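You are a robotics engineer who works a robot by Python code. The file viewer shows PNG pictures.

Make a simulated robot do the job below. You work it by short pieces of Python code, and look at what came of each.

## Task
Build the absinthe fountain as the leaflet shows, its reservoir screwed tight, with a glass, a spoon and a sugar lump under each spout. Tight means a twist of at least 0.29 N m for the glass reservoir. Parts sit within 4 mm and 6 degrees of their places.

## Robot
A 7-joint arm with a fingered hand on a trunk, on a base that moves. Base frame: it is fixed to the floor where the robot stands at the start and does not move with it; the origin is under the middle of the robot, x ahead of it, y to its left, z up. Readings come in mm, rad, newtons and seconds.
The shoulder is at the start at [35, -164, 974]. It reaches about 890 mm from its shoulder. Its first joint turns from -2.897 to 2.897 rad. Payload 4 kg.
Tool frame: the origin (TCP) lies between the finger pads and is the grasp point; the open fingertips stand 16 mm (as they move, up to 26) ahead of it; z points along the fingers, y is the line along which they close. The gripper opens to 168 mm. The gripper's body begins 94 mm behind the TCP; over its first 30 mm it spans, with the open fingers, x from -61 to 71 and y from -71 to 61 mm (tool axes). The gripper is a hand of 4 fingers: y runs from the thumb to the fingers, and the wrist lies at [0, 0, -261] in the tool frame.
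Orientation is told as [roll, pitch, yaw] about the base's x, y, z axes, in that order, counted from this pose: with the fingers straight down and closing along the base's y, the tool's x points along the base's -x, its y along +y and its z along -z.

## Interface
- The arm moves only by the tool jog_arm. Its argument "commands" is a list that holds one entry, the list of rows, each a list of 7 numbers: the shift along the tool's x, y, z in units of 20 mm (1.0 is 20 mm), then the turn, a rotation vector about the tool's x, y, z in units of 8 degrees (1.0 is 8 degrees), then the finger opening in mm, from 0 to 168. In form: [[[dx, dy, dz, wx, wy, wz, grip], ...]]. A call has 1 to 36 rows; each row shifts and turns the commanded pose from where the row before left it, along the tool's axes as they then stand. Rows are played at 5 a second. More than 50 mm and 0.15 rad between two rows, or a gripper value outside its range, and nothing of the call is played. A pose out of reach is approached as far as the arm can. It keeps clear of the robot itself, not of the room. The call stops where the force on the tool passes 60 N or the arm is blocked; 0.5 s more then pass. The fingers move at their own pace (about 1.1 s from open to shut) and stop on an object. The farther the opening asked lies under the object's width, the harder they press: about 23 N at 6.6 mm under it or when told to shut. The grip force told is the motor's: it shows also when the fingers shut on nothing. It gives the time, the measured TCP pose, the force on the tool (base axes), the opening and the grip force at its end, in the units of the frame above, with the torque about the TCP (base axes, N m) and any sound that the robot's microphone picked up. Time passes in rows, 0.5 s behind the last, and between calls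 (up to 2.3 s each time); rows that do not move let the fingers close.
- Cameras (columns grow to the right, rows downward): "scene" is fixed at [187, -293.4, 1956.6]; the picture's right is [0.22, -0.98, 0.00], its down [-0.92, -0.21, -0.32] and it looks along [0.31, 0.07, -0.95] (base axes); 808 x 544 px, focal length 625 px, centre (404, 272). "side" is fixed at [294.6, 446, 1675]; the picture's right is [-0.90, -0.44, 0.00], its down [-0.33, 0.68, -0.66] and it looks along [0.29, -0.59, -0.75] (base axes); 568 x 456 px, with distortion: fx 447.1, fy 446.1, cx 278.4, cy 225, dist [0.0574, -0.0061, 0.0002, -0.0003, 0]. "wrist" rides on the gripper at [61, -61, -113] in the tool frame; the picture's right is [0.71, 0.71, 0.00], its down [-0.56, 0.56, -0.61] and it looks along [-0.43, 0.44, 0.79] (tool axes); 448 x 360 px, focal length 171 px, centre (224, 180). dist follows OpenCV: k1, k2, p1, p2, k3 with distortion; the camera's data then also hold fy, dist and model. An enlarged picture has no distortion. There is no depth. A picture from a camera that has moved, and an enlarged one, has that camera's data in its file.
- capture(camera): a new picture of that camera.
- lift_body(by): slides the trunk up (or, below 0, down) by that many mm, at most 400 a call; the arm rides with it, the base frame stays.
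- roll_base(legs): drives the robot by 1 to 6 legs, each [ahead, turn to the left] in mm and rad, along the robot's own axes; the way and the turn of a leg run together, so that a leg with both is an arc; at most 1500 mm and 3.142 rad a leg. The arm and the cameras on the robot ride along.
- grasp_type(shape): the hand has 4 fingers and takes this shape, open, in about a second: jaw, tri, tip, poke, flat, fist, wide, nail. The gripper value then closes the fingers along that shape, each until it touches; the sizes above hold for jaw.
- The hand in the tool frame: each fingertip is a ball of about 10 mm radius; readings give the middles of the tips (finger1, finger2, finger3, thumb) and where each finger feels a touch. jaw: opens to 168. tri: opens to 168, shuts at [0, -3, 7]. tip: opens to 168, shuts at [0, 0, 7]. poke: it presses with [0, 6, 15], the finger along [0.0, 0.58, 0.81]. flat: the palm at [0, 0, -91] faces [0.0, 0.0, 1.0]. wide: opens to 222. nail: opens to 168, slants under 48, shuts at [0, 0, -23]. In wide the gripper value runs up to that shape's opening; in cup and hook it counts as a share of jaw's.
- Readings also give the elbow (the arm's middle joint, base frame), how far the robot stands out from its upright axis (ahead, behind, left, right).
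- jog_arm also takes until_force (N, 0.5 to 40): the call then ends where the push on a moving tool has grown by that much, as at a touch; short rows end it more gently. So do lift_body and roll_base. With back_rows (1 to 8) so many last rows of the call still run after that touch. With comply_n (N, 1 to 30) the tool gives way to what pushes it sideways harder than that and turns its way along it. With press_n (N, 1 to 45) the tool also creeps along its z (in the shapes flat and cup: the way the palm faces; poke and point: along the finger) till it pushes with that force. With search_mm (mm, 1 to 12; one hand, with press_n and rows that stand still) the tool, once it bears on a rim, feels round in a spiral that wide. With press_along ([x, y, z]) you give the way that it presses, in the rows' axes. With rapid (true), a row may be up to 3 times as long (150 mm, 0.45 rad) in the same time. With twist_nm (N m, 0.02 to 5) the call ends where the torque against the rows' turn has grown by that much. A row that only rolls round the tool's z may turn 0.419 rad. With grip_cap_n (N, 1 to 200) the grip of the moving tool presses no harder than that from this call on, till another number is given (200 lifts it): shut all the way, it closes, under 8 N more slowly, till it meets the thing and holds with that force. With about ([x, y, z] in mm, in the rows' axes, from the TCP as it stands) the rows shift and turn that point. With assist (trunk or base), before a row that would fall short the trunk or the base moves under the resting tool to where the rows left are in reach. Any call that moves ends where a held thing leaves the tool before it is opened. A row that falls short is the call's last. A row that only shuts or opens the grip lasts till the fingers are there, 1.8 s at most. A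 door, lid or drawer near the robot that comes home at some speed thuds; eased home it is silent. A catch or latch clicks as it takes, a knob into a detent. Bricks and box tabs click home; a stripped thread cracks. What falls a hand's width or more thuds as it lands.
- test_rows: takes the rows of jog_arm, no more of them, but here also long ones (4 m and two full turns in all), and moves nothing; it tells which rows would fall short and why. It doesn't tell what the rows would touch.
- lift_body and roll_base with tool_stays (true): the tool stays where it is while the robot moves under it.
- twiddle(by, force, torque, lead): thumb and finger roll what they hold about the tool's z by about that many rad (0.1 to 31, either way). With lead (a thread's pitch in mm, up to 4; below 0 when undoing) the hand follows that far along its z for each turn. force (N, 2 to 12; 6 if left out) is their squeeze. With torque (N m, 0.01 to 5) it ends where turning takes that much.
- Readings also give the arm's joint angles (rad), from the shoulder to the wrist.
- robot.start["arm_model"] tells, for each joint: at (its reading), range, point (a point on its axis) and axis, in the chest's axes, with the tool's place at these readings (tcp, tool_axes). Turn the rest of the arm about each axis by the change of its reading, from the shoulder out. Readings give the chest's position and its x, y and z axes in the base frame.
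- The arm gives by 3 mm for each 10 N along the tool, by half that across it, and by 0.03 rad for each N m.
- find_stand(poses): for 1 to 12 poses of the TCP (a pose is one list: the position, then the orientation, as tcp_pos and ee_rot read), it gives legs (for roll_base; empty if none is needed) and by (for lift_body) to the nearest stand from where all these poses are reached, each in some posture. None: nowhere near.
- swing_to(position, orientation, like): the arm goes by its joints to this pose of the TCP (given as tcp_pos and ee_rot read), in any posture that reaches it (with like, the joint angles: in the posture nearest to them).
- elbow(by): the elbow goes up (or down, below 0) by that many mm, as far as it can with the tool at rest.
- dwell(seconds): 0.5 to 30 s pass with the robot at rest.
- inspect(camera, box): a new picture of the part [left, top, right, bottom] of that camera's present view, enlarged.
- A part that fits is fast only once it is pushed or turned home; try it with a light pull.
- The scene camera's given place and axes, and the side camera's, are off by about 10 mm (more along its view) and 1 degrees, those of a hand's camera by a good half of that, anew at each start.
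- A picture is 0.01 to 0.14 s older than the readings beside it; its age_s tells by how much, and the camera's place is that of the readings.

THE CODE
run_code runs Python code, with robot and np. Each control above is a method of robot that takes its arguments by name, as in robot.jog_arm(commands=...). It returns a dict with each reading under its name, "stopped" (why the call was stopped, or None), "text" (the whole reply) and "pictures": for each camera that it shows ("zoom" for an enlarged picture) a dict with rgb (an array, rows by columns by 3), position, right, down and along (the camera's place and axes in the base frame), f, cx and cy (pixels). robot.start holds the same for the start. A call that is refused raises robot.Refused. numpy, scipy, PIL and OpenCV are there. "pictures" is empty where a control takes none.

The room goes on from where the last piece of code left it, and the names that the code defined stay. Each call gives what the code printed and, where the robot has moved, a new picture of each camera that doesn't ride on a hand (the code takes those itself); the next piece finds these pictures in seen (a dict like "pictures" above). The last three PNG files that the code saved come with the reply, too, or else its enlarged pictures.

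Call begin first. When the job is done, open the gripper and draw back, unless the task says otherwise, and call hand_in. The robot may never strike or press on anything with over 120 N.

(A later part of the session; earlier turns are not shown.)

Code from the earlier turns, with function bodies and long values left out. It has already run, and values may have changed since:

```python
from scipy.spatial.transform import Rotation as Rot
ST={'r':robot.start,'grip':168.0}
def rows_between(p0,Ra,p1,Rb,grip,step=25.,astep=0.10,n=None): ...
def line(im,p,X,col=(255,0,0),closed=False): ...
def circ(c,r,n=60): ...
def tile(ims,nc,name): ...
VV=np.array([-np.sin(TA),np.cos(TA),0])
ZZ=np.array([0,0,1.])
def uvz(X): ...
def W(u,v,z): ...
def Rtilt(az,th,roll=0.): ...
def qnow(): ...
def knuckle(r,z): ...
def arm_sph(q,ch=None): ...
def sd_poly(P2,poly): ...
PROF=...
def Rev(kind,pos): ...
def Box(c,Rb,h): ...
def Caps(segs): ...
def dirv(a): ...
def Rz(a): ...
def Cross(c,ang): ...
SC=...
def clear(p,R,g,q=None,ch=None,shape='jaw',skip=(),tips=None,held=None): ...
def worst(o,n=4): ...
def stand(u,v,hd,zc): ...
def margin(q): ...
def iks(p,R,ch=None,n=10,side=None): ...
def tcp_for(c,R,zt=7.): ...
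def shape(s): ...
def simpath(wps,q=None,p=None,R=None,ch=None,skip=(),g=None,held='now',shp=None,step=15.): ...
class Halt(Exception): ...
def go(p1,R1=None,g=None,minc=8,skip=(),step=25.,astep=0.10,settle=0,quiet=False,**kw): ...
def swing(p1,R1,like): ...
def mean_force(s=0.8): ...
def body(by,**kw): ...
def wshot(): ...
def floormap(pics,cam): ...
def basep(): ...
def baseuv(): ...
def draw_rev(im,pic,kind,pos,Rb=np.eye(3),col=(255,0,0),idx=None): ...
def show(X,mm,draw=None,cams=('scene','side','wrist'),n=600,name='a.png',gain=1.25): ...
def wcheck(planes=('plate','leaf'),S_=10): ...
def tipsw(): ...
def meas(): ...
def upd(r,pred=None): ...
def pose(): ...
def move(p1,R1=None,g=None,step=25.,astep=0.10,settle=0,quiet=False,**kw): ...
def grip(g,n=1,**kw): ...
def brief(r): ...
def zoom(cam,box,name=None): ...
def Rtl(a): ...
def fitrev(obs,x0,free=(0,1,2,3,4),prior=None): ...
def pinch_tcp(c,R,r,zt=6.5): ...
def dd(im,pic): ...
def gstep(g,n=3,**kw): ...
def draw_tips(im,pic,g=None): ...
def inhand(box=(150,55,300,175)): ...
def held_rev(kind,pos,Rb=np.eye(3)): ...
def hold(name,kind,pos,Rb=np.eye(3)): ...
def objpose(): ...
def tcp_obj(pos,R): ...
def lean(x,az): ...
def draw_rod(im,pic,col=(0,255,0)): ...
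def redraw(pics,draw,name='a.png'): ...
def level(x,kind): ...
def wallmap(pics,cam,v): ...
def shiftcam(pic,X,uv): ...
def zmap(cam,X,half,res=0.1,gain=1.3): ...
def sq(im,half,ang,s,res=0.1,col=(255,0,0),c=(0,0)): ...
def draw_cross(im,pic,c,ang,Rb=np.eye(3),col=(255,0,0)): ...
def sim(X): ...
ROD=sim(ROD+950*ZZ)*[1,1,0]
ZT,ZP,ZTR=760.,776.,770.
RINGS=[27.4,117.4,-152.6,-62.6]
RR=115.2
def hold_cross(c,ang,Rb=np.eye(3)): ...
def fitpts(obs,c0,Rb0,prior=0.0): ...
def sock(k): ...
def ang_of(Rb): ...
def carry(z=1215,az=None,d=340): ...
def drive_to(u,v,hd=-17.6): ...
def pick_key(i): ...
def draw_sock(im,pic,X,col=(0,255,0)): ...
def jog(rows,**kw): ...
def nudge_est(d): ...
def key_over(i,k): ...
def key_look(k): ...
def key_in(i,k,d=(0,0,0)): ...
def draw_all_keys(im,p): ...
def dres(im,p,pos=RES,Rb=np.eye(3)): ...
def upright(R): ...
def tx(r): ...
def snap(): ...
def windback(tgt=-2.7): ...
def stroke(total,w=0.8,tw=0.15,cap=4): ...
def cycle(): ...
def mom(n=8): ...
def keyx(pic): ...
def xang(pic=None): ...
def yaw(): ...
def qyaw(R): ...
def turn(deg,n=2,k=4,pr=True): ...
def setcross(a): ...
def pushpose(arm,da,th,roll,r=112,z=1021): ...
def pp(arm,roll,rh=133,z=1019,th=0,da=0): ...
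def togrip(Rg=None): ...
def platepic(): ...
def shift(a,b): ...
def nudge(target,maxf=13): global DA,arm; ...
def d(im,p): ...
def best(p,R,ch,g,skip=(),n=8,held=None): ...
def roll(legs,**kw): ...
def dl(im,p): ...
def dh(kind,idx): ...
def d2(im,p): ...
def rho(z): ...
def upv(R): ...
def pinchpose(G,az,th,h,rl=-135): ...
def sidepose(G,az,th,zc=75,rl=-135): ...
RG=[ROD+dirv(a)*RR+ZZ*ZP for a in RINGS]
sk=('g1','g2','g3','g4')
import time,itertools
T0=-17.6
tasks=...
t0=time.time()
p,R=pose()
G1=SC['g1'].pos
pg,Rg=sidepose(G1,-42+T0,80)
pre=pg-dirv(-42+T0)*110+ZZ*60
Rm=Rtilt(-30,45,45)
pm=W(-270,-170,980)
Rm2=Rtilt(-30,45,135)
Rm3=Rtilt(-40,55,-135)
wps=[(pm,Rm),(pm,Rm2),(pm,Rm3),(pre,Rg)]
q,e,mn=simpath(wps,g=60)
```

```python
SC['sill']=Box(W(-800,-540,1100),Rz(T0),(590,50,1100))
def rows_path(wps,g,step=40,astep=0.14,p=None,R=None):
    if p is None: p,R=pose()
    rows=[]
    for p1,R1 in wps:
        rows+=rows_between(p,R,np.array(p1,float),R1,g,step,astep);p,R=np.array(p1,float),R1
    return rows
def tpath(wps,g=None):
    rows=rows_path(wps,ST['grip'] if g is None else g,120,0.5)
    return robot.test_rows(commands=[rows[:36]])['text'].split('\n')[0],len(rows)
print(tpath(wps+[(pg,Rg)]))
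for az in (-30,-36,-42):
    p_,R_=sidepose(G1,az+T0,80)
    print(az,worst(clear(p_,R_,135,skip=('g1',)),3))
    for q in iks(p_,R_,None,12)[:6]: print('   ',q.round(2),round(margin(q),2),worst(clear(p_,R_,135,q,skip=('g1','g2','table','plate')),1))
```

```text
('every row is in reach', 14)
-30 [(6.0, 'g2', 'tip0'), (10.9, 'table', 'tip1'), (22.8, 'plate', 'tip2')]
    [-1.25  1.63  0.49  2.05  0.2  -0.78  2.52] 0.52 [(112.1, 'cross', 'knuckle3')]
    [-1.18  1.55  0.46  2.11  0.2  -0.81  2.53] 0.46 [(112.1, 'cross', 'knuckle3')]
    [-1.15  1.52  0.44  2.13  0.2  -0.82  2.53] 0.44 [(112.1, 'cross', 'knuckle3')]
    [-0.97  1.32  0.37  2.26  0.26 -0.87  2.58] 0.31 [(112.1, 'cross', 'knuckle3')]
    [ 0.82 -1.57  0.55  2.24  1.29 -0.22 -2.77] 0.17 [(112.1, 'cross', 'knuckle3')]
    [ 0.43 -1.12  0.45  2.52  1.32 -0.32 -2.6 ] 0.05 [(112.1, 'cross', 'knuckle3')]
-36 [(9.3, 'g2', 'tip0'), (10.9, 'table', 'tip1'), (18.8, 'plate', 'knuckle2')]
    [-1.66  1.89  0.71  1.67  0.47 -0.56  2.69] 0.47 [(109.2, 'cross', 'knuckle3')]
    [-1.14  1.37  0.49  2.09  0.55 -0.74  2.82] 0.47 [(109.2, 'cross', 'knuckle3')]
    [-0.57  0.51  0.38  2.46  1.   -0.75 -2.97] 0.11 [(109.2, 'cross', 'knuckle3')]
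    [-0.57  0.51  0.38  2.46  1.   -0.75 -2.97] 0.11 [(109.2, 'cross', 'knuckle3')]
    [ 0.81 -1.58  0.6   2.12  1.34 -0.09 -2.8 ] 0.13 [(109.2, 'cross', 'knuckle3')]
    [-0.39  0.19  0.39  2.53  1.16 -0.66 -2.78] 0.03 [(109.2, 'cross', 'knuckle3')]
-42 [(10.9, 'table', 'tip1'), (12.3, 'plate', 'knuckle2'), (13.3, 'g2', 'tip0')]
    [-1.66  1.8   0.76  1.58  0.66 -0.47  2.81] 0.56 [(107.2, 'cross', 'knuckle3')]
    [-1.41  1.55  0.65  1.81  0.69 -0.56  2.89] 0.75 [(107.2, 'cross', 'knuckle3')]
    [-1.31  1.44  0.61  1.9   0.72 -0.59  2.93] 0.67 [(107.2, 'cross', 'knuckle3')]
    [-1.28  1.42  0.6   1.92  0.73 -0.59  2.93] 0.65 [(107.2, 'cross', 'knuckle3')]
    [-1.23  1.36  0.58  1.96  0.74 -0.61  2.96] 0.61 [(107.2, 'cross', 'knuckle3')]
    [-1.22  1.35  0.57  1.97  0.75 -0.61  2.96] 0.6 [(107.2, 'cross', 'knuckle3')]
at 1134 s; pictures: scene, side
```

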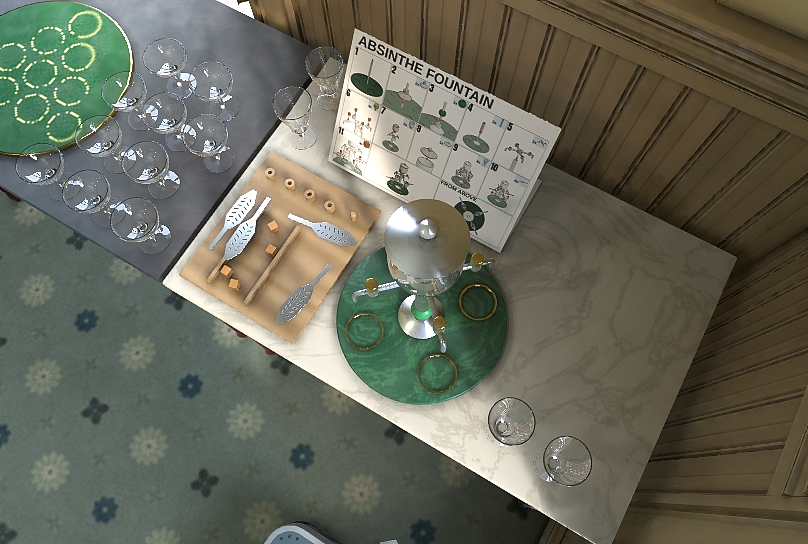

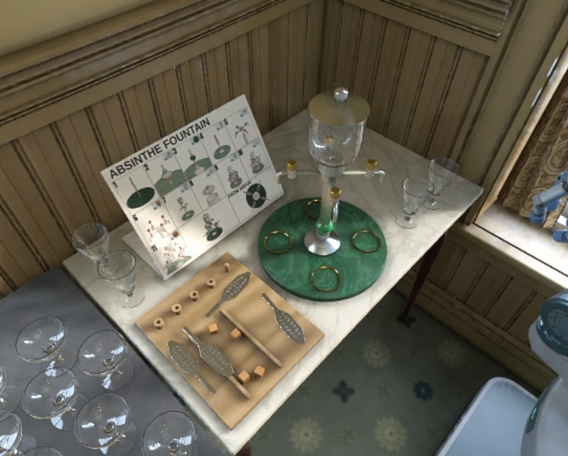

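```python
AZ=-35+T0
pg,Rg=sidepose(G1,AZ,80)
pre=pg-dirv(AZ)*100+ZZ*30
for w,Rw in [(pm,Rm),(pm,Rm2),(pm,Rm3),(pre,Rg)]: go(w,Rw,60,minc=15,astep=0.14)
grip(136,2)
def dg(G,idx=(1,6,8,10)):
    return lambda im,p:(draw_rev(im,p,'glass',G,idx=idx))
pics=show(G1+ZZ*65,95,dg(G1),cams=('scene','side','wrist'),n=660)
```

```text
t 1136.4 pos [ 197.68 -331.57  980.49] rot [0.615, -0.525, -1.477] F [ 1.2 -0.5  0.3] M [0.0, 0.0, 0.0] w 59.9 gf 0.0 stop 
    q [-0.04, -0.02, -0.9, 2.27, 0.35, 0.98, -0.89] clear [(140.0, 'g1', 'tip2'), (157.0, 'cross', 'tip1'), (175.4, 'g2', 'tip2')]
t 1139.2 pos [ 199.32 -332.27  978.66] rot [0.611, 0.528, -2.718] F [-0.2 -0.4 -0.2] M [0.02, 0.06, 0.0] w 59.9 gf 0.1 stop 
    q [-0.04, -0.23, -0.89, 2.25, 0.61, 0.96, 0.62] clear [(140.0, 'g1', 'tip1'), (157.0, 'cross', 'tip0'), (173.4, 'g2', 'tip2')]
t 1142.9 pos [ 197.85 -332.53  979.71] rot [-0.785, 0.624, 1.397] F [-0.2 -0.9  0. ] M [-0.03, -0.02, -0.01] w 59.9 gf 0.0 stop 
    q [-0.34, -0.14, -0.95, 2.39, 0.95, 0.69, 2.22] clear [(138.5, 'g1', 'tip1'), (156.5, 'cross', 'tip0'), (172.6, 'g2', 'tip1')]
t 1148.0 pos [ 269.97 -353.65  867.49] rot [-1.332, 0.77, 0.822] F [-0.4  0.1 -0.6] M [-0.01, 0.0, 0.03] w 59.9 gf 0.0 stop 
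    q [-1.36, 1.43, 0.24, 2.37, 0.71, -0.7, 2.96] clear [(48.4, 'g1', 'tip0'), (54.2, 'table', 'knuckle2'), (70.4, 'plate', 'knuckle2')]
at 1149 s; pictures: scene, side, a.png
```

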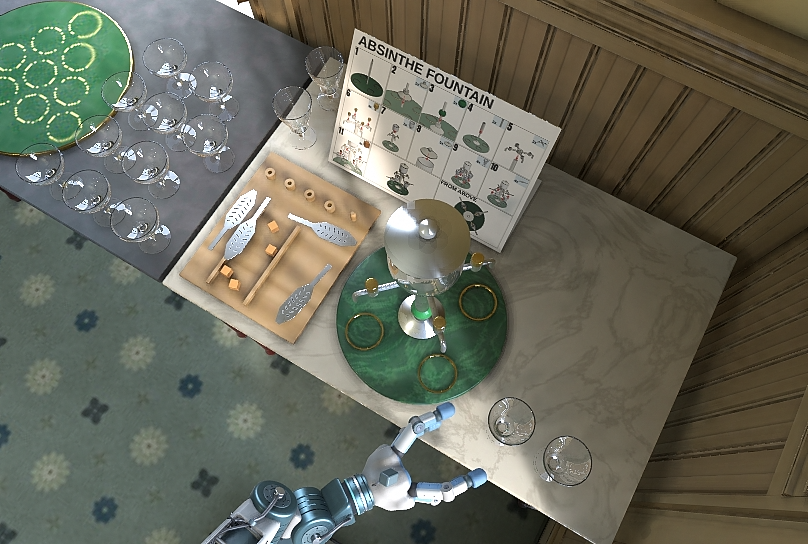

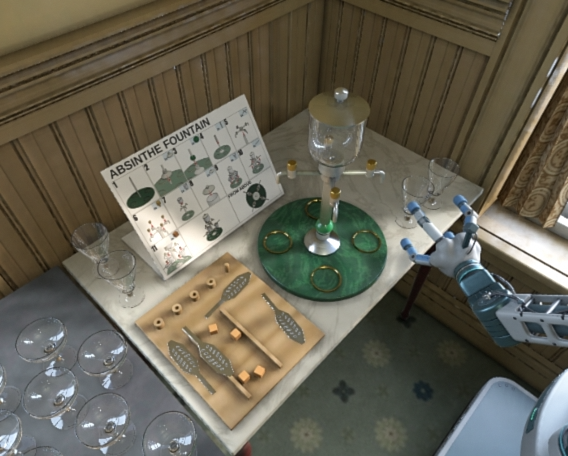

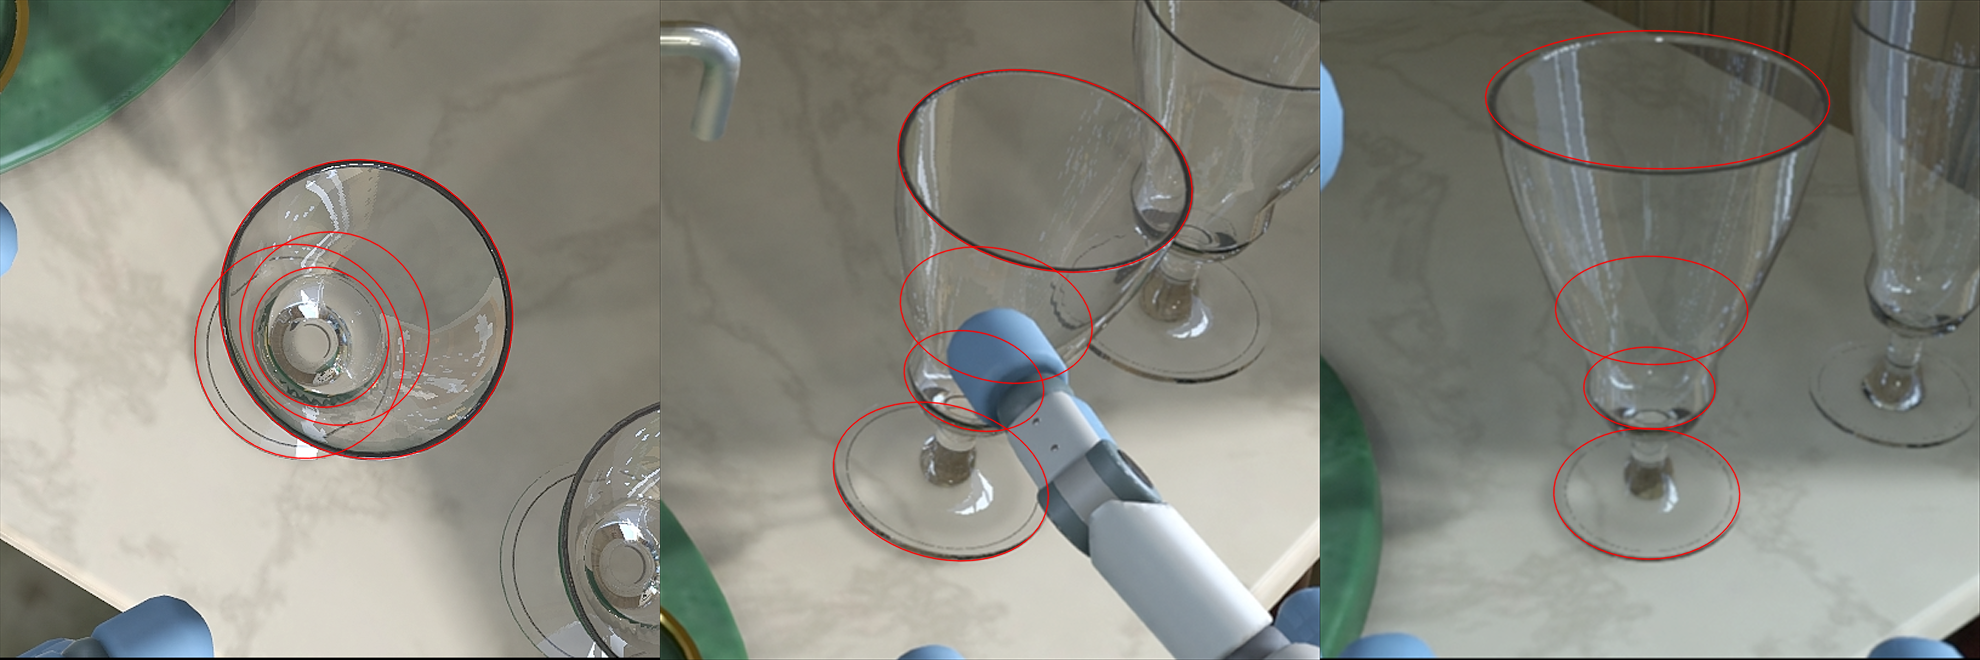

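```python
go(pg-dirv(AZ)*45+ZZ*20,Rg,138,minc=5,step=15)
go(pg+ZZ*20,Rg,138,minc=1,step=8)
def dgt(G): return lambda im,p:(draw_rev(im,p,'glass',G,idx=(1,6,10)),draw_tips(im,p))
pics=show(G1+ZZ*75,100,dgt(G1),cams=('scene','side','wrist'),n=660)
```

```text
t 1150.4 pos [ 303.46 -400.92  855.89] rot [-1.332, 0.77, 0.822] F [-0.4  0.5  0. ] M [-0.02, -0.01, 0.01] w 138.8 gf 0.0 stop 
    q [-1.2, 1.4, 0.32, 2.25, 0.56, -0.73, 2.83] clear [(21.8, 'g1', 'tip0'), (28.4, 'plate', 'tip2'), (29.9, 'table', 'tip1')]
t 1152.1 pos [ 330.57 -436.58  856.24] rot [-1.332, 0.77, 0.822] F [ 0.5  0.  -0.2] M [0.0, 0.02, -0.03] w 138.8 gf 0.1 stop 
    q [-1.09, 1.35, 0.38, 2.14, 0.46, -0.71, 2.73] clear [(14.6, 'g1', 'tip3'), (16.3, 'g2', 'tip0'), (27.6, 'plate', 'tip2')]
at 1152 s; pictures: scene, side, a.png
```

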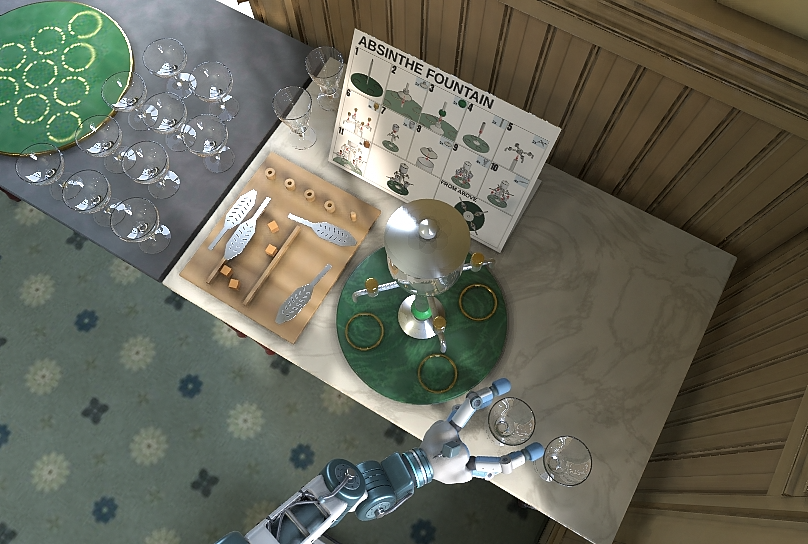

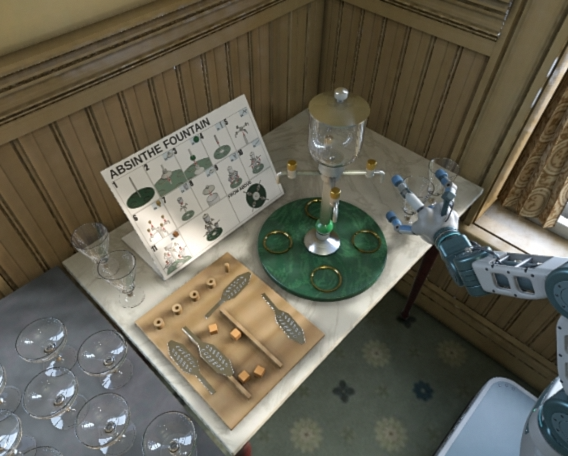

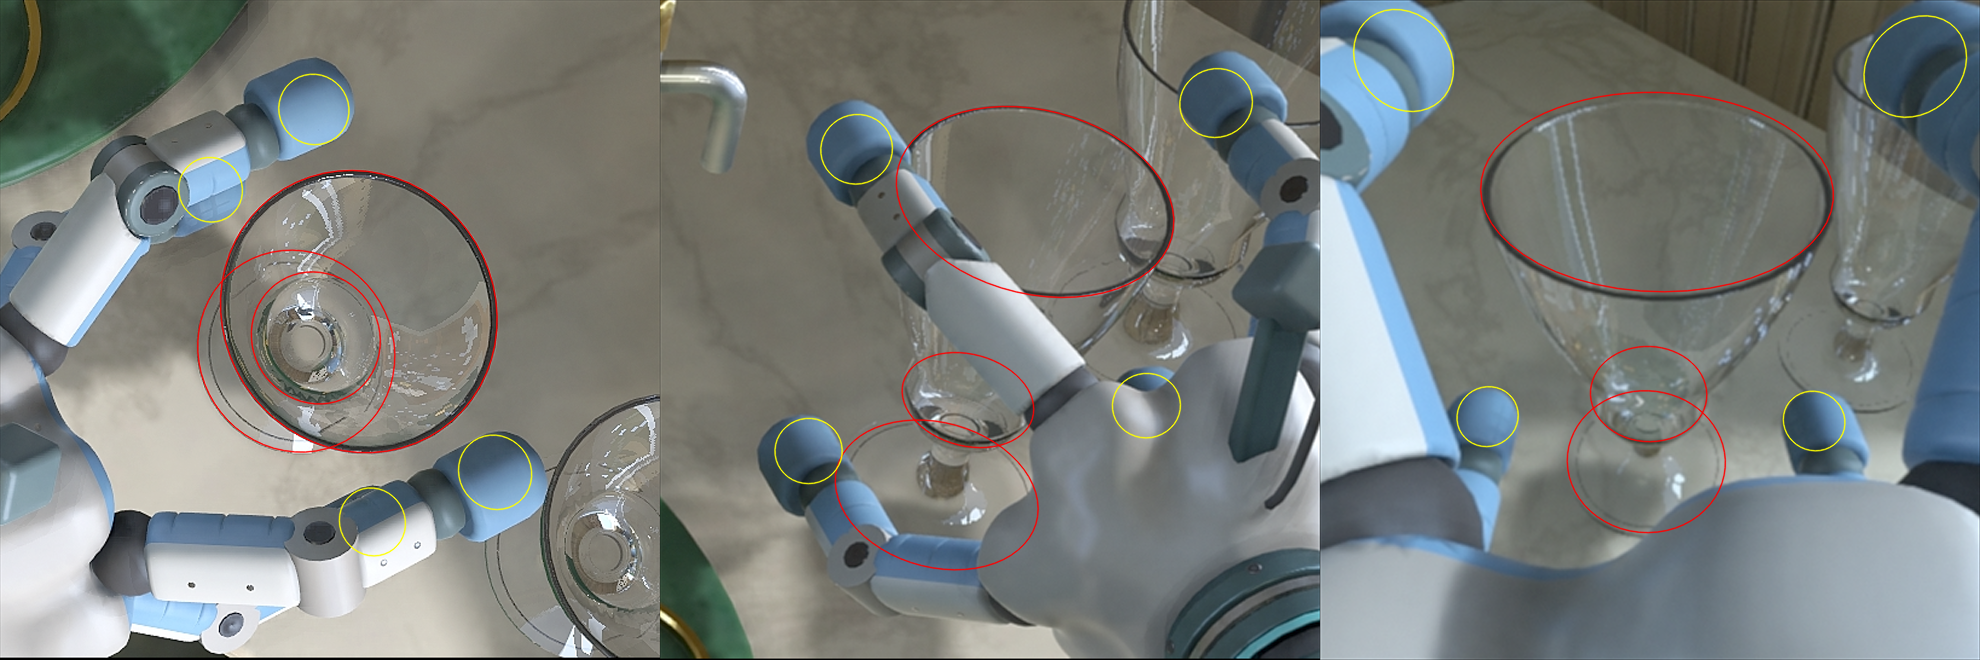

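```python
pg,Rg=sidepose(G1,AZ,80,zc=73)
r=go(pg,Rg,134,minc=1,step=5,until_force=3)
r=gstep(120,3)
r=gstep(0,4,grip_cap_n=6);r=gstep(0,4)
print(mean_force())
pics=show(G1+ZZ*65,100,dgt(G1),cams=('scene','side','wrist'),n=660)
```

```text
t 1154.0 pos [ 330.88 -436.21  834.37] rot [-1.332, 0.77, 0.822] F [-0.2  0.4 -0.1] M [-0.04, -0.02, 0.0] w 133.4 gf 0.0 stop 
    q [-1.17, 1.43, 0.48, 2.09, 0.48, -0.76, 2.76] clear [(2.8, 'g1', 'tip3'), (9.2, 'g2', 'tip0'), (9.3, 'table', 'tip1')]
120 w 118.5 gf 0.0 F [-1.0, -0.2, -0.7] tips [[69.6, -0.8, 6.3], [0.0, 69.1, 6.9], [-68.9, -0.2, 6.0], [-0.2, -69.2, 5.7]] touch None
0 w 91.8 gf 0.0 F [-0.6, 0.9, -0.5] tips [[64.5, 0.1, 7.2], [0.0, 45.6, 6.3], [-43.1, -0.3, 7.4], [-0.4, -60.5, 6.6]] touch [[60.1, -7.2, 4.6], None, None, None]
0 w 83.5 gf 6.0 F [-0.3, 0.3, 0.3] tips [[61.0, -0.2, 7.1], [-0.6, 36.3, 7.7], [-35.2, 0.0, 6.1], [-0.7, -57.4, 7.2]] touch [[58.3, -6.0, 4.1], [-3.5, 31.4, 7.0], [-30.2, 4.2, 5.8], [6.8, -53.6, 2.5]]
(array([ 0.5, -0.5, -0.3]), array([-0.02, -0.03, -0.02]))
at 1159 s; pictures: scene, side, a.png
```

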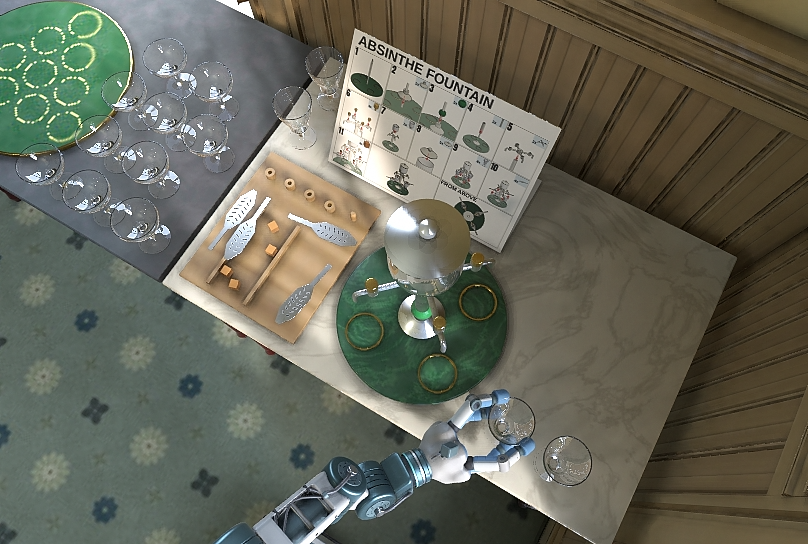

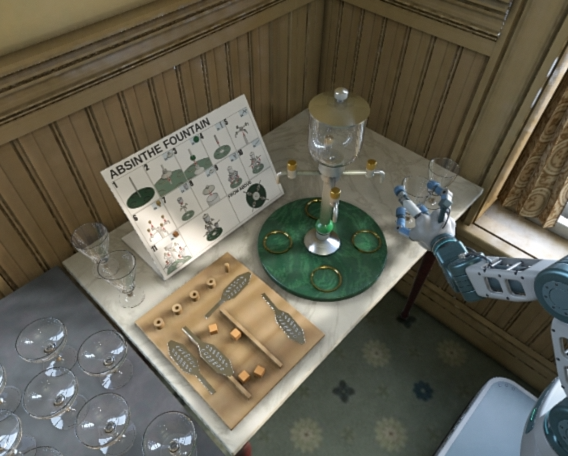

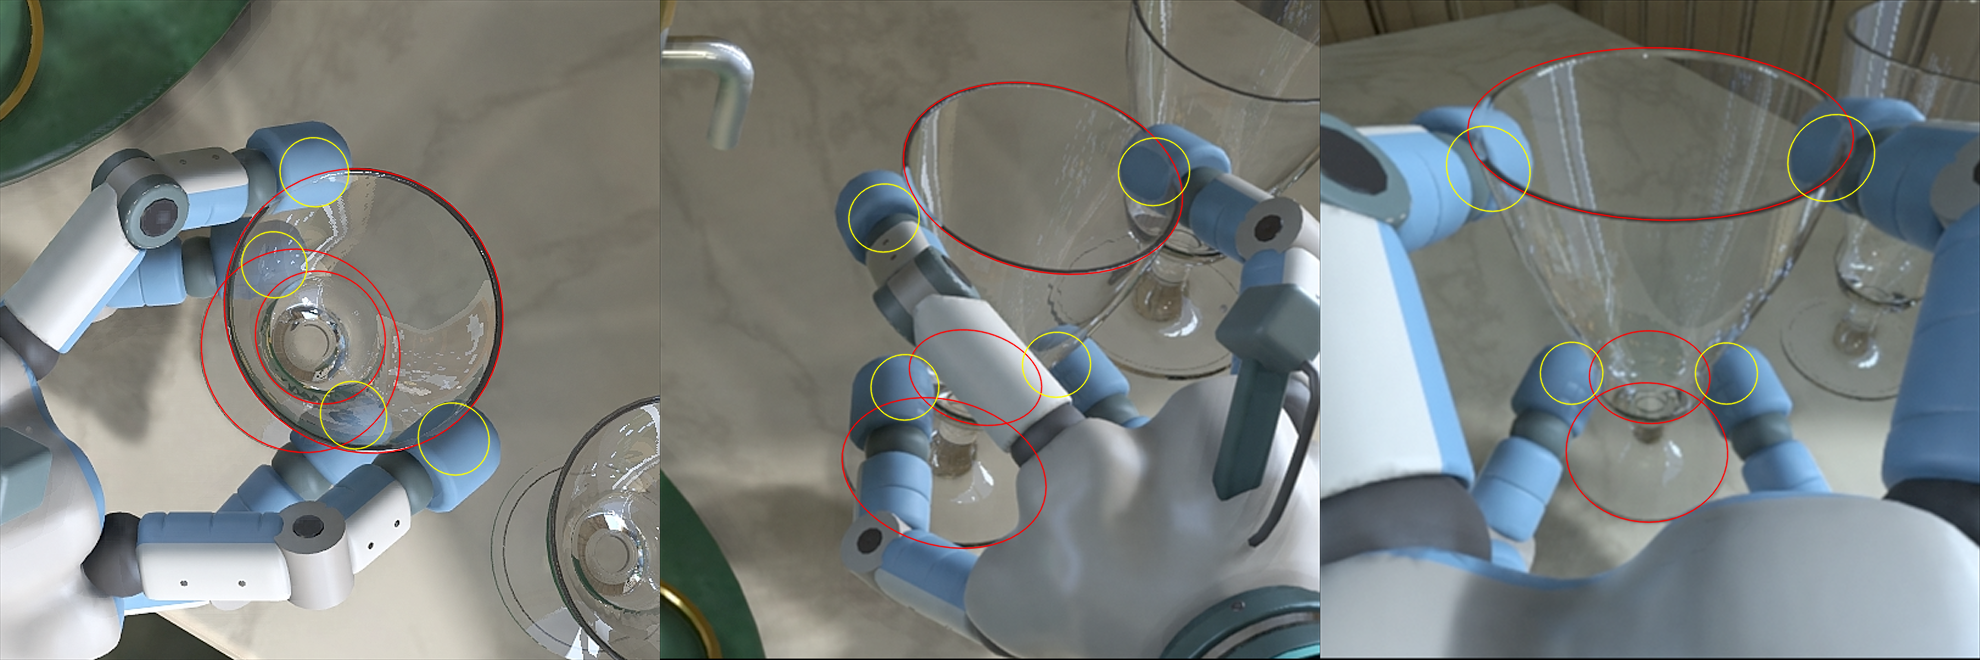

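```python
hold('g1','glass',G1)
p,R=pose()
r=move(p+ZZ*12,R,0,step=3)
dG=lambda im,p:dh('glass',(1,10))(im,p)
A=show(objpose()[0]+ZZ*65,90,None,cams=('wrist',),n=660,name=None)[0];iA=A['rgb'].copy();dG(iA,A)
print(mean_force(8),ST['r']['fingertips'],ST['r']['grip_force'])
B=show(objpose()[0]+ZZ*65,90,None,cams=('wrist','scene'),n=660,name=None);iB=[b['rgb'].copy() for b in B]
for i_,b in zip(iB,B): dG(i_,b)
tile([iA]+iB,3,'a.png')
```

```text
t 1160.5 pos [ 331.23 -436.62  845.69] rot [-1.33, 0.77, 0.826] F [-0.2  0.3 -1.6] M [0.03, -0.03, 0.0] w 83.4 gf 5.5 stop 
(array([ 0. ,  0.4, -2.5]), array([ 0.01,  0.03, -0.02])) [[60.7, -0.1, 7.1], [-0.5, 37.3, 7.1], [-35.2, -0.4, 8.1], [-0.4, -58.8, 6.2]] 5.9
at 1168 s; pictures: scene, side, a.png
```

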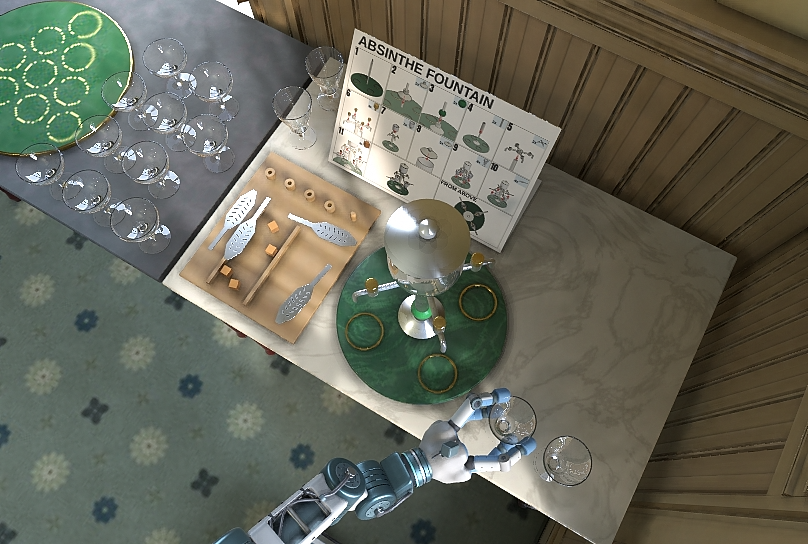

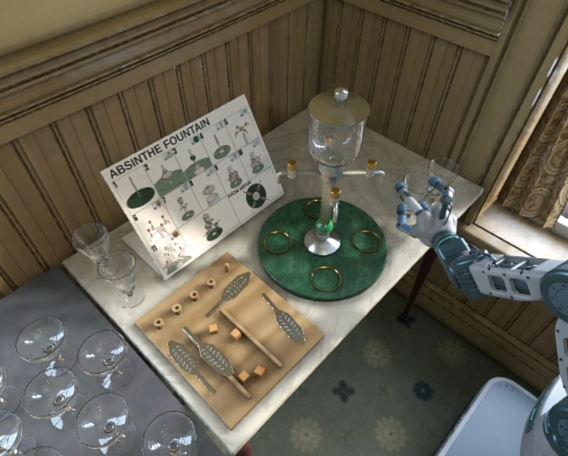

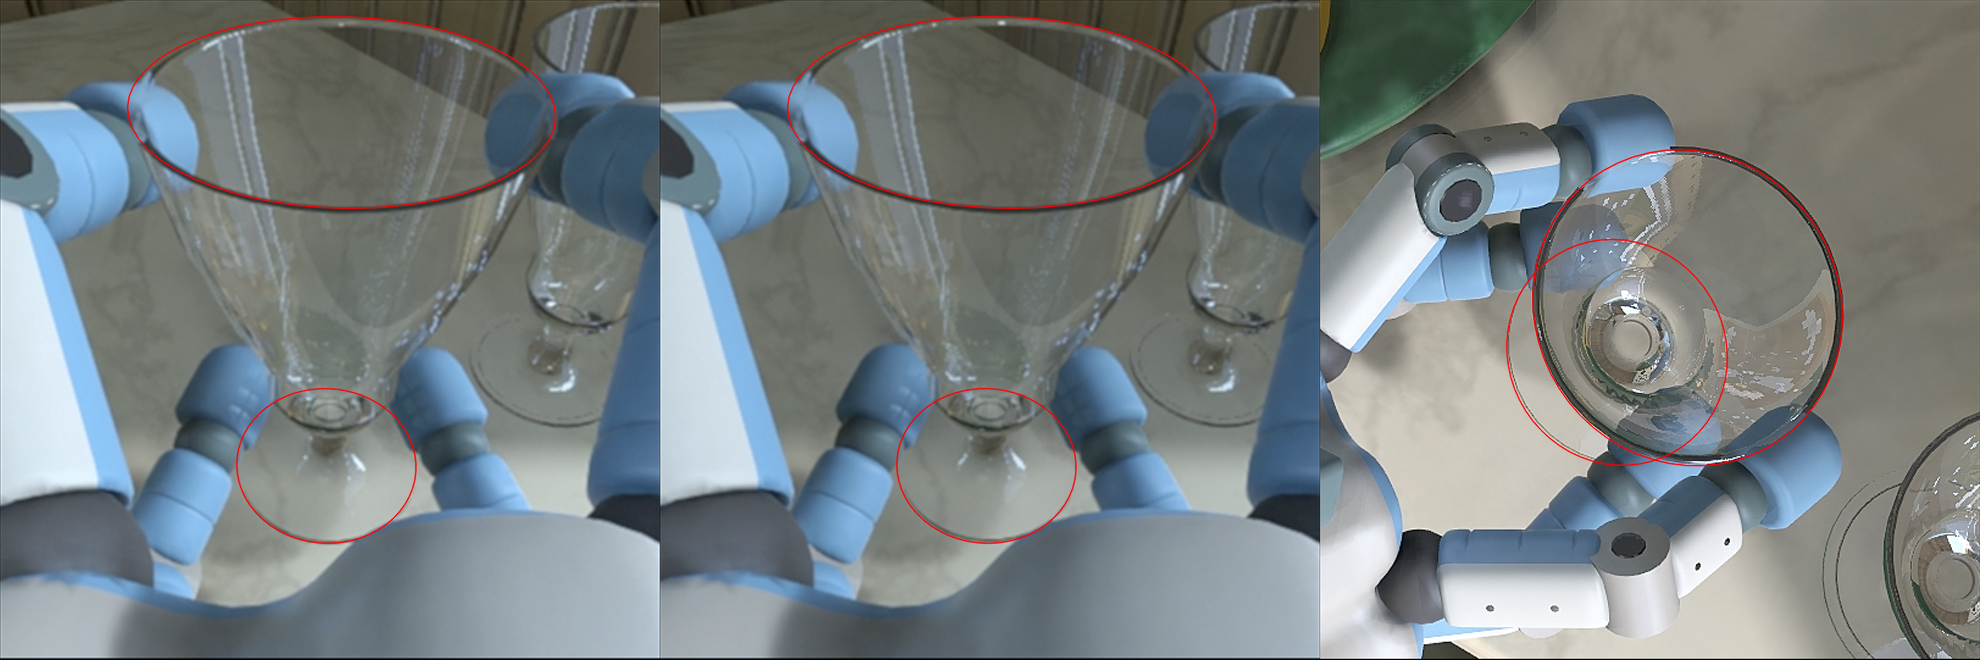

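```python
SC['gN']=Rev('glass',RG[2])
for u,v in ((-680,-115),(-720,-115),(-700,-190)):
  ch=stand(u,v,T0,877)
  for az in (48,54,60):
    p_,R_=sidepose(RG[3],az+T0,80,73)
    h_=worst(clear(p_,R_,134,skip=('g2','plate','table')),2)
    b=best(p_,R_,ch,134,skip=('g2','plate','table'),n=8)
    print(u,v,az,h_,b)
SC.pop('gN')
for az in (-30,-15,0,15):
    R_=Rz(az+35)@pose()[1];p_=tcp_obj(RG[2],R_)
    print('N',az,worst(clear(p_,R_,134,skip=('table',)),3),best(p_,R_,None,134,skip=('plate','table')))
```

```text
-680 -115 48 [(10.6, 'foot', 'tip2'), (33.9, 'gN', 'prox3')] (10.6, 0.49, [1.21, -1.06, 0.93, 1.22, -0.98, -0.16, 1.87], ('foot', 'tip2'))
-680 -115 54 [(12.9, 'foot', 'tip2'), (35.8, 'gN', 'knuckle3')] (12.9, 0.28, [0.86, -0.58, 0.89, 1.35, -1.19, -0.07, 1.74], ('foot', 'tip2'))
-680 -115 60 [(16.0, 'foot', 'tip2'), (36.7, 'tube', 'tip3')] (16.0, 0.12, [0.68, -0.31, 0.96, 1.22, -1.34, 0.05, 1.75], ('foot', 'tip2'))
-720 -115 48 [(10.6, 'foot', 'tip2'), (33.9, 'gN', 'prox3')] (10.6, 0.36, [0.7, -0.43, 0.86, 1.38, -1.1, -0.14, 1.76], ('foot', 'tip2'))
-720 -115 54 [(12.9, 'foot', 'tip2'), (35.8, 'gN', 'knuckle3')] (12.9, 0.27, [0.73, -0.44, 1.0, 1.11, -1.2, -0.02, 1.84], ('foot', 'tip2'))
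-720 -115 60 [(16.0, 'foot', 'tip2'), (36.7, 'tube', 'tip3')] (16.0, 0.12, [0.63, -0.28, 1.16, 0.8, -1.35, 0.1, 1.97], ('foot', 'tip2'))
-700 -190 48 [(10.6, 'foot', 'tip2'), (33.9, 'gN', 'prox3')] (10.6, 0.52, [0.77, -0.69, 0.77, 1.53, -0.95, -0.28, 1.77], ('foot', 'tip2'))
-700 -190 54 [(12.9, 'foot', 'tip2'), (35.8, 'gN', 'knuckle3')] (12.9, 0.49, [1.05, -1.0, 1.01, 1.06, -0.98, -0.11, 1.94], ('foot', 'tip2'))
-700 -190 60 [(16.0, 'foot', 'tip2'), (36.7, 'tube', 'tip3')] (16.0, 0.26, [0.62, -0.42, 0.95, 1.23, -1.21, -0.03, 1.79], ('foot', 'tip2'))
N -30 [(8.6, 'plate', 'tip2'), (15.0, 'foot', 'tip2'), (36.1, 'tube', 'tip3')] (15.0, 0.65, [-1.41, 1.25, 0.56, 1.92, 0.79, -0.53, 2.96], ('foot', 'tip2'))
N -15 [(8.6, 'plate', 'tip1'), (25.5, 'foot', 'tip2'), (41.3, 'tube', 'tip3')] (25.5, 0.4, [-1.26, 1.39, 0.37, 2.17, 0.17, -0.79, 2.5], ('foot', 'tip2'))
N 0 [(8.6, 'plate', 'tip1'), (38.6, 'foot', 'tip2'), (51.8, 'tube', 'tip3')] (38.6, 0.45, [-1.42, 1.91, 0.51, 1.98, -0.62, -0.62, 1.87], ('foot', 'tip2'))
N 15 [(8.5, 'plate', 'tip1'), (52.6, 'foot', 'tip2'), (65.2, 'tube', 'tip3')] (52.6, 0.44, [1.19, -1.62, 0.4, 2.13, 0.22, -0.77, 2.54], ('foot', 'tip2'))
at 1168 s; pictures: none, as the robot has not moved
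```

```python
p,R=pose()
Rn=Rz(20)@upright_obj(R) if 'upright_obj' in globals() else None
def lev():
    """tool turn that stands the held thing upright, keeping its azimuth"""
    p,R=pose();o,Ro=objpose();ax=np.cross(Ro[:,2],ZZ);return Rot.from_rotvec(ax).as_matrix()@R
Rn=Rz(20)@lev()
o,_=objpose()
go(tcp_obj(np.r_[o[:2],800]+VV*10,R),R,0,minc=5,step=8)
go(tcp_obj(RG[2]+ZZ*24,Rn),Rn,0,minc=12,step=12,astep=0.05)
go(tcp_obj(RG[2]+ZZ*8,Rn),Rn,0,minc=3,step=5)
def dring(k):
    def f(im,p):
        o,Ro=objpose()
        line(im,p,circ(RG[k]+ZZ*3,33.5),(0,255,255));line(im,p,circ(RG[k]+ZZ*3,37.5),(0,255,255))
        line(im,p,o+circ([0,0,1],31.7)@Ro.T,(255,0,0));line(im,p,o+circ([0,0,130],39.8)@Ro.T,(255,0,0))
    return f
pics=show(RG[2]+ZZ*5,55,dring(2),cams=('scene','side','wrist'),n=660)
```

```text
t 1170.0 pos [ 334.42 -427.67  874.22] rot [-1.33, 0.77, 0.826] F [ 0.  -0.2 -2.5] M [-0.03, -0.01, 0.03] w 83.2 gf 5.9 stop 
    q [-1.18, 1.41, 0.36, 2.09, 0.46, -0.64, 2.71] clear [(21.1, 'table', 'held'), (27.3, 'g2', 'tip0'), (34.0, 'plate', 'knuckle2')]
t 1172.9 pos [ 400.79 -300.54  874.06] rot [-1.331, 0.766, 1.172] F [-0.5  0.1 -2.1] M [-0.03, 0.0, 0.0] w 83.1 gf 5.4 stop 
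    q [-1.21, 1.34, 0.28, 2.2, 0.17, -0.72, 2.49] clear [(23.8, 'plate', 'held'), (40.0, 'table', 'held'), (41.7, 'foot', 'held')]
t 1174.3 pos [ 400.49 -300.83  857.92] rot [-1.331, 0.766, 1.172] F [ 0.3  0.  -1. ] M [0.0, -0.01, -0.02] w 82.9 gf 6.1 stop 
    q [-1.21, 1.33, 0.32, 2.2, 0.18, -0.78, 2.51] clear [(7.8, 'plate', 'held'), (24.0, 'table', 'held'), (38.3, 'foot', 'held')]
at 1174 s; pictures: scene, side, a.png
```

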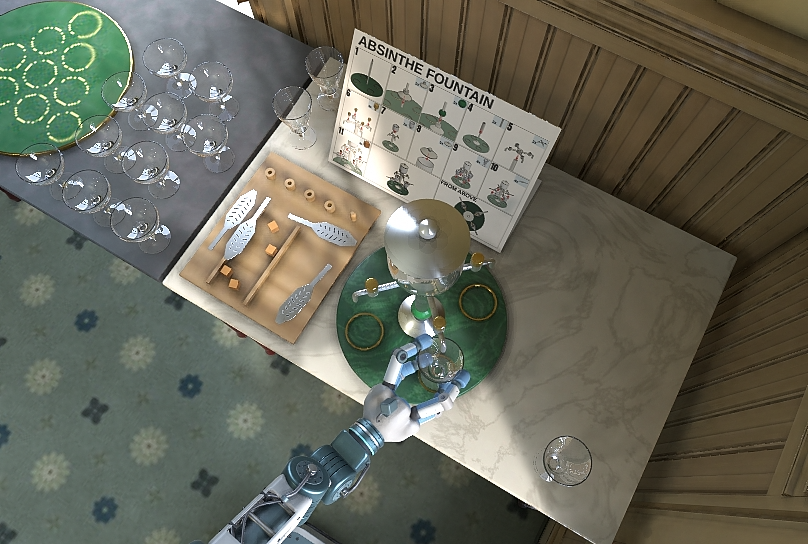

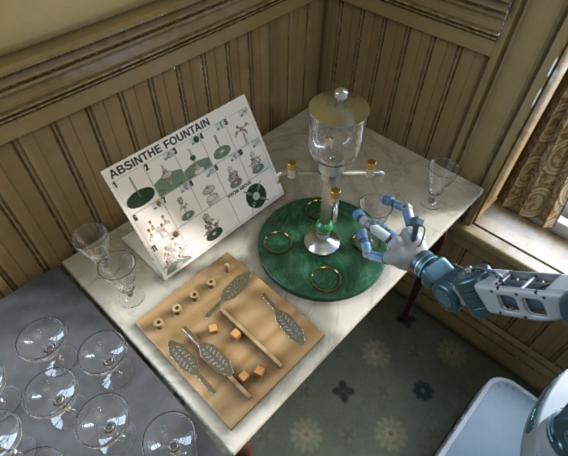

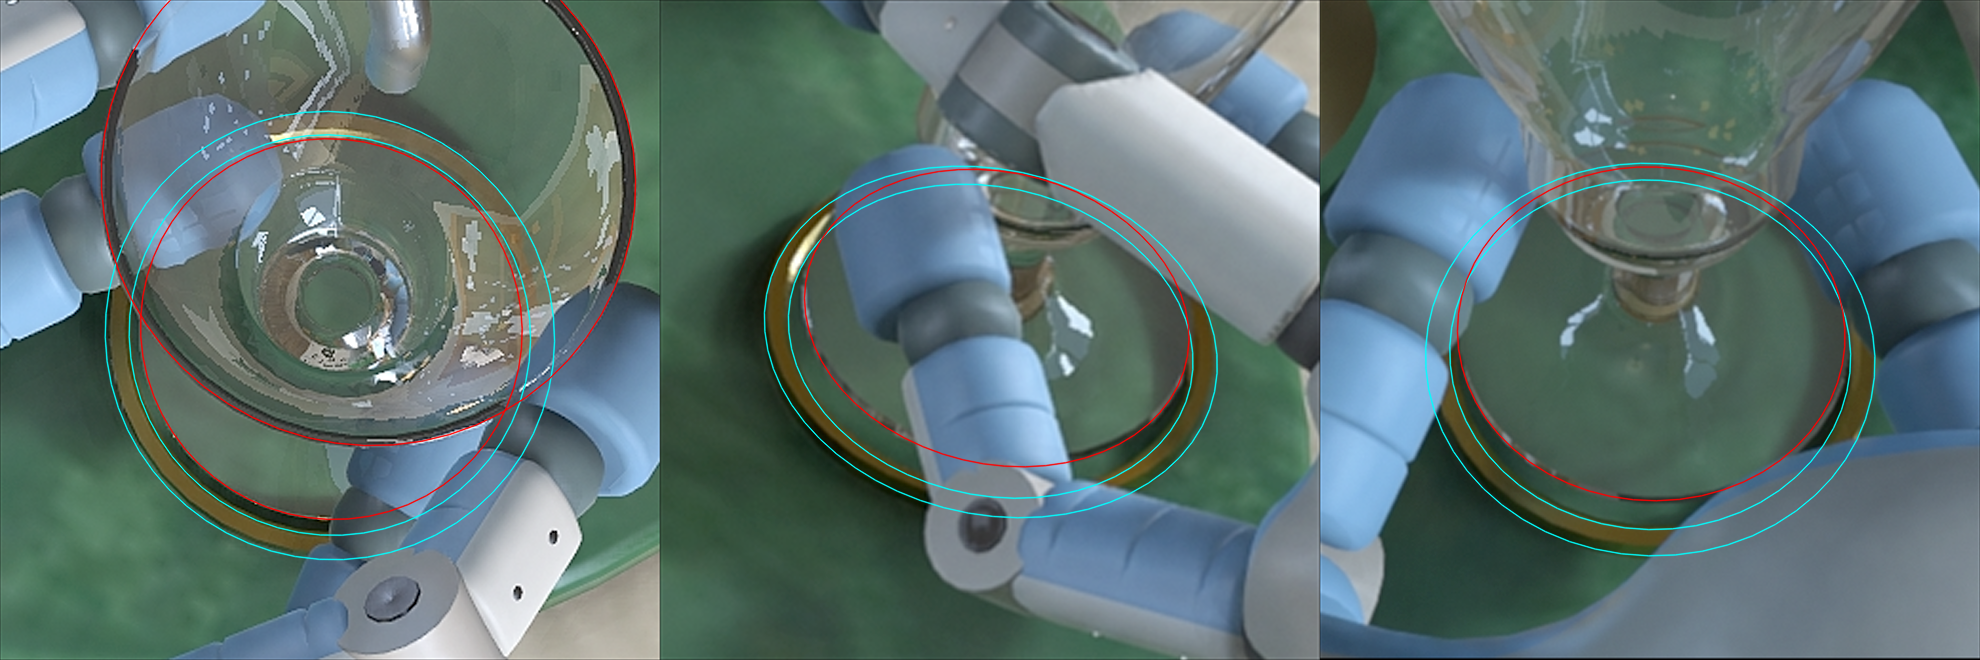

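```python
r=move(tcp_obj(RG[2]-ZZ*2.5,Rn),Rn,0,step=1.2,until_force=2.5)
print(objpose()[0]-RG[2],mean_force())
pics=show(RG[2]+ZZ*5,55,dring(2),cams=('scene','side','wrist'),n=660)
```

```text
t 1176.8 pos [ 401.81 -300.8   848.41] rot [-1.327, 0.768, 1.175] F [-0.2 -0.4  0.2] M [0.0, 0.07, 0.0] w 82.8 gf 5.3 stop stopped in row 9: the force on the tool changed by as much a
[ 1.16  0.25 -1.4 ] (array([ 1.1, -0.2,  0.7]), array([ 0.03,  0.03, -0.01]))
at 1178 s; pictures: scene, side, a.png
```

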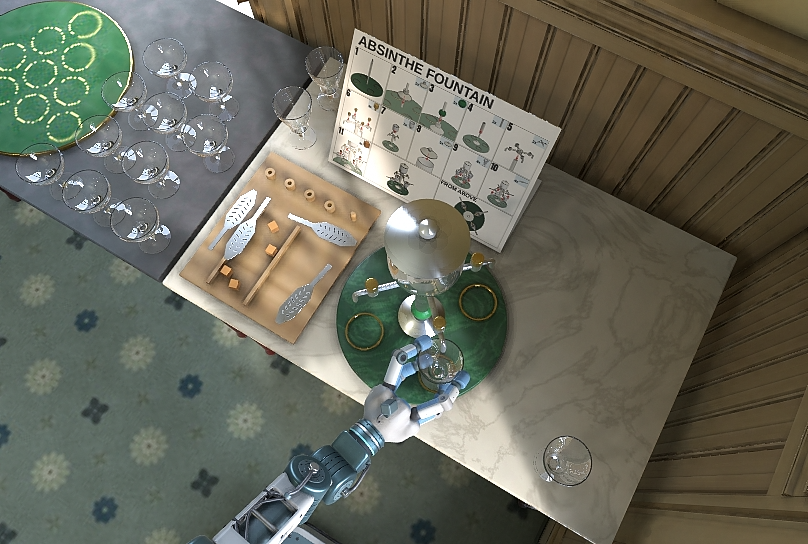

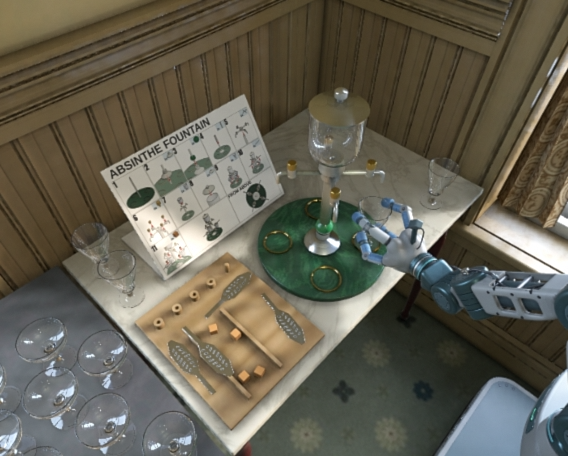

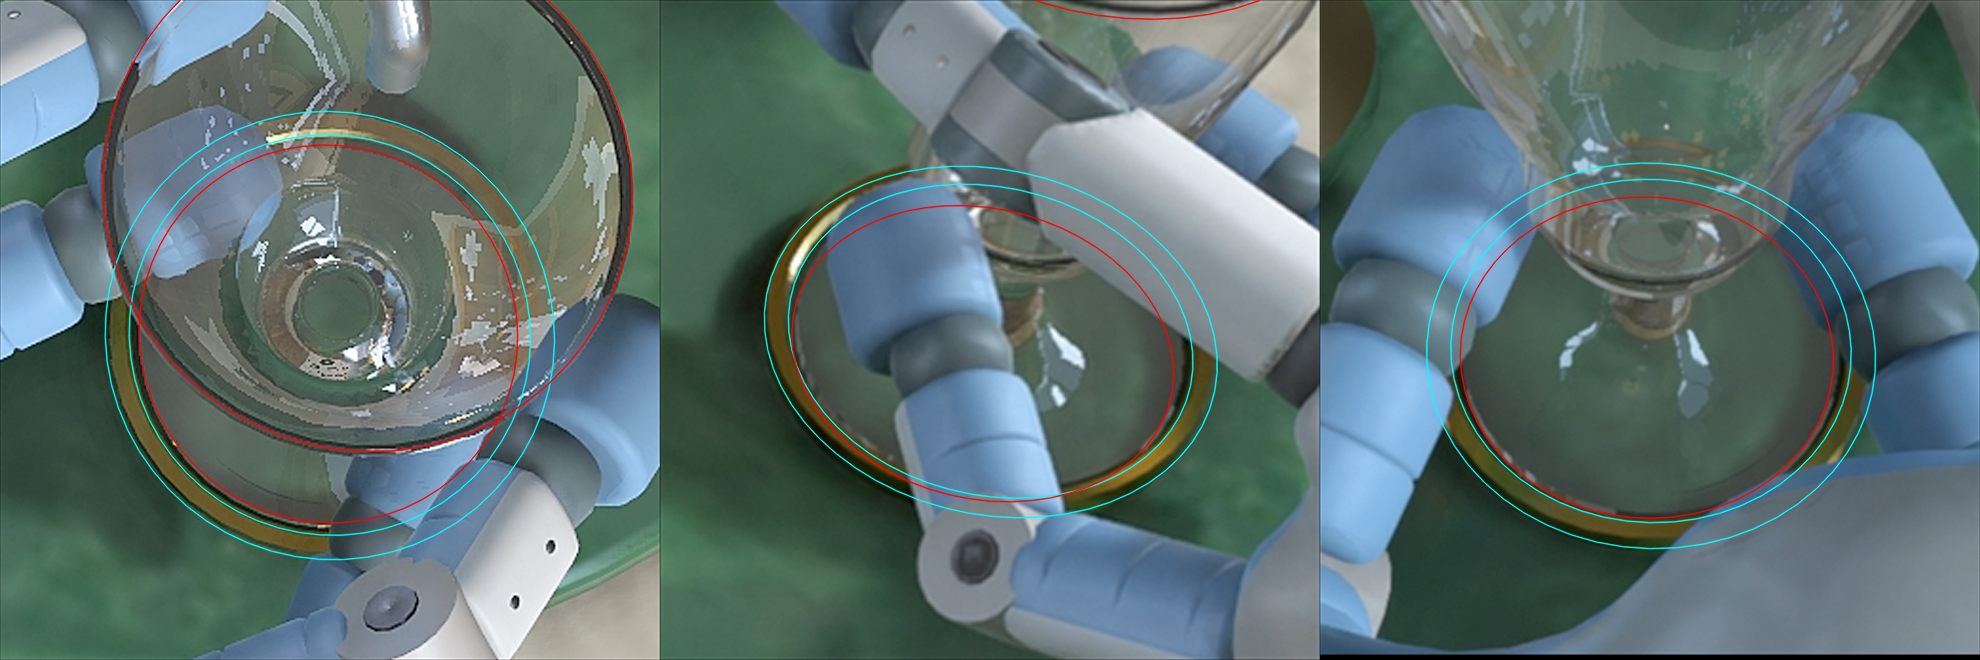

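```python
def letgo_glass(k,name):
    grip(112,2);grip(134,2)
    ST['held']=None;SC[name]=Rev('glass',RG[k])
    p,R=pose();f=R[:,2].copy();f[2]=0;f/=np.linalg.norm(f)
    go(p+ZZ*10-f*18,R,134,minc=0.5,step=6,quiet=True)
    go(p+ZZ*22-f*95,R,134,minc=2,step=15)
    return f
def dplaced(k):
    return lambda im,p:(line(im,p,circ(RG[k]+ZZ*1,31.7),(255,0,0)),line(im,p,circ(RG[k]+ZZ*130,39.8),(255,0,0)))
f=letgo_glass(2,'gN')
pics=show(RG[2]+ZZ*65,85,dplaced(2),cams=('scene','side','wrist'),n=660)
```

```text
t 1182.9 pos [ 320.09 -249.65  870.3 ] rot [-1.332, 0.766, 1.173] F [-0.2 -0.5  0.2] M [0.01, -0.03, 0.03] w 133.6 gf 0.0 stop 
    q [-1.47, 1.54, 0.14, 2.42, 0.25, -0.8, 2.57] clear [(8.6, 'gN', 'tip3'), (19.8, 'plate', 'tip2'), (35.5, 'table', 'tip1')]
at 1183 s; pictures: scene, side, a.png
```

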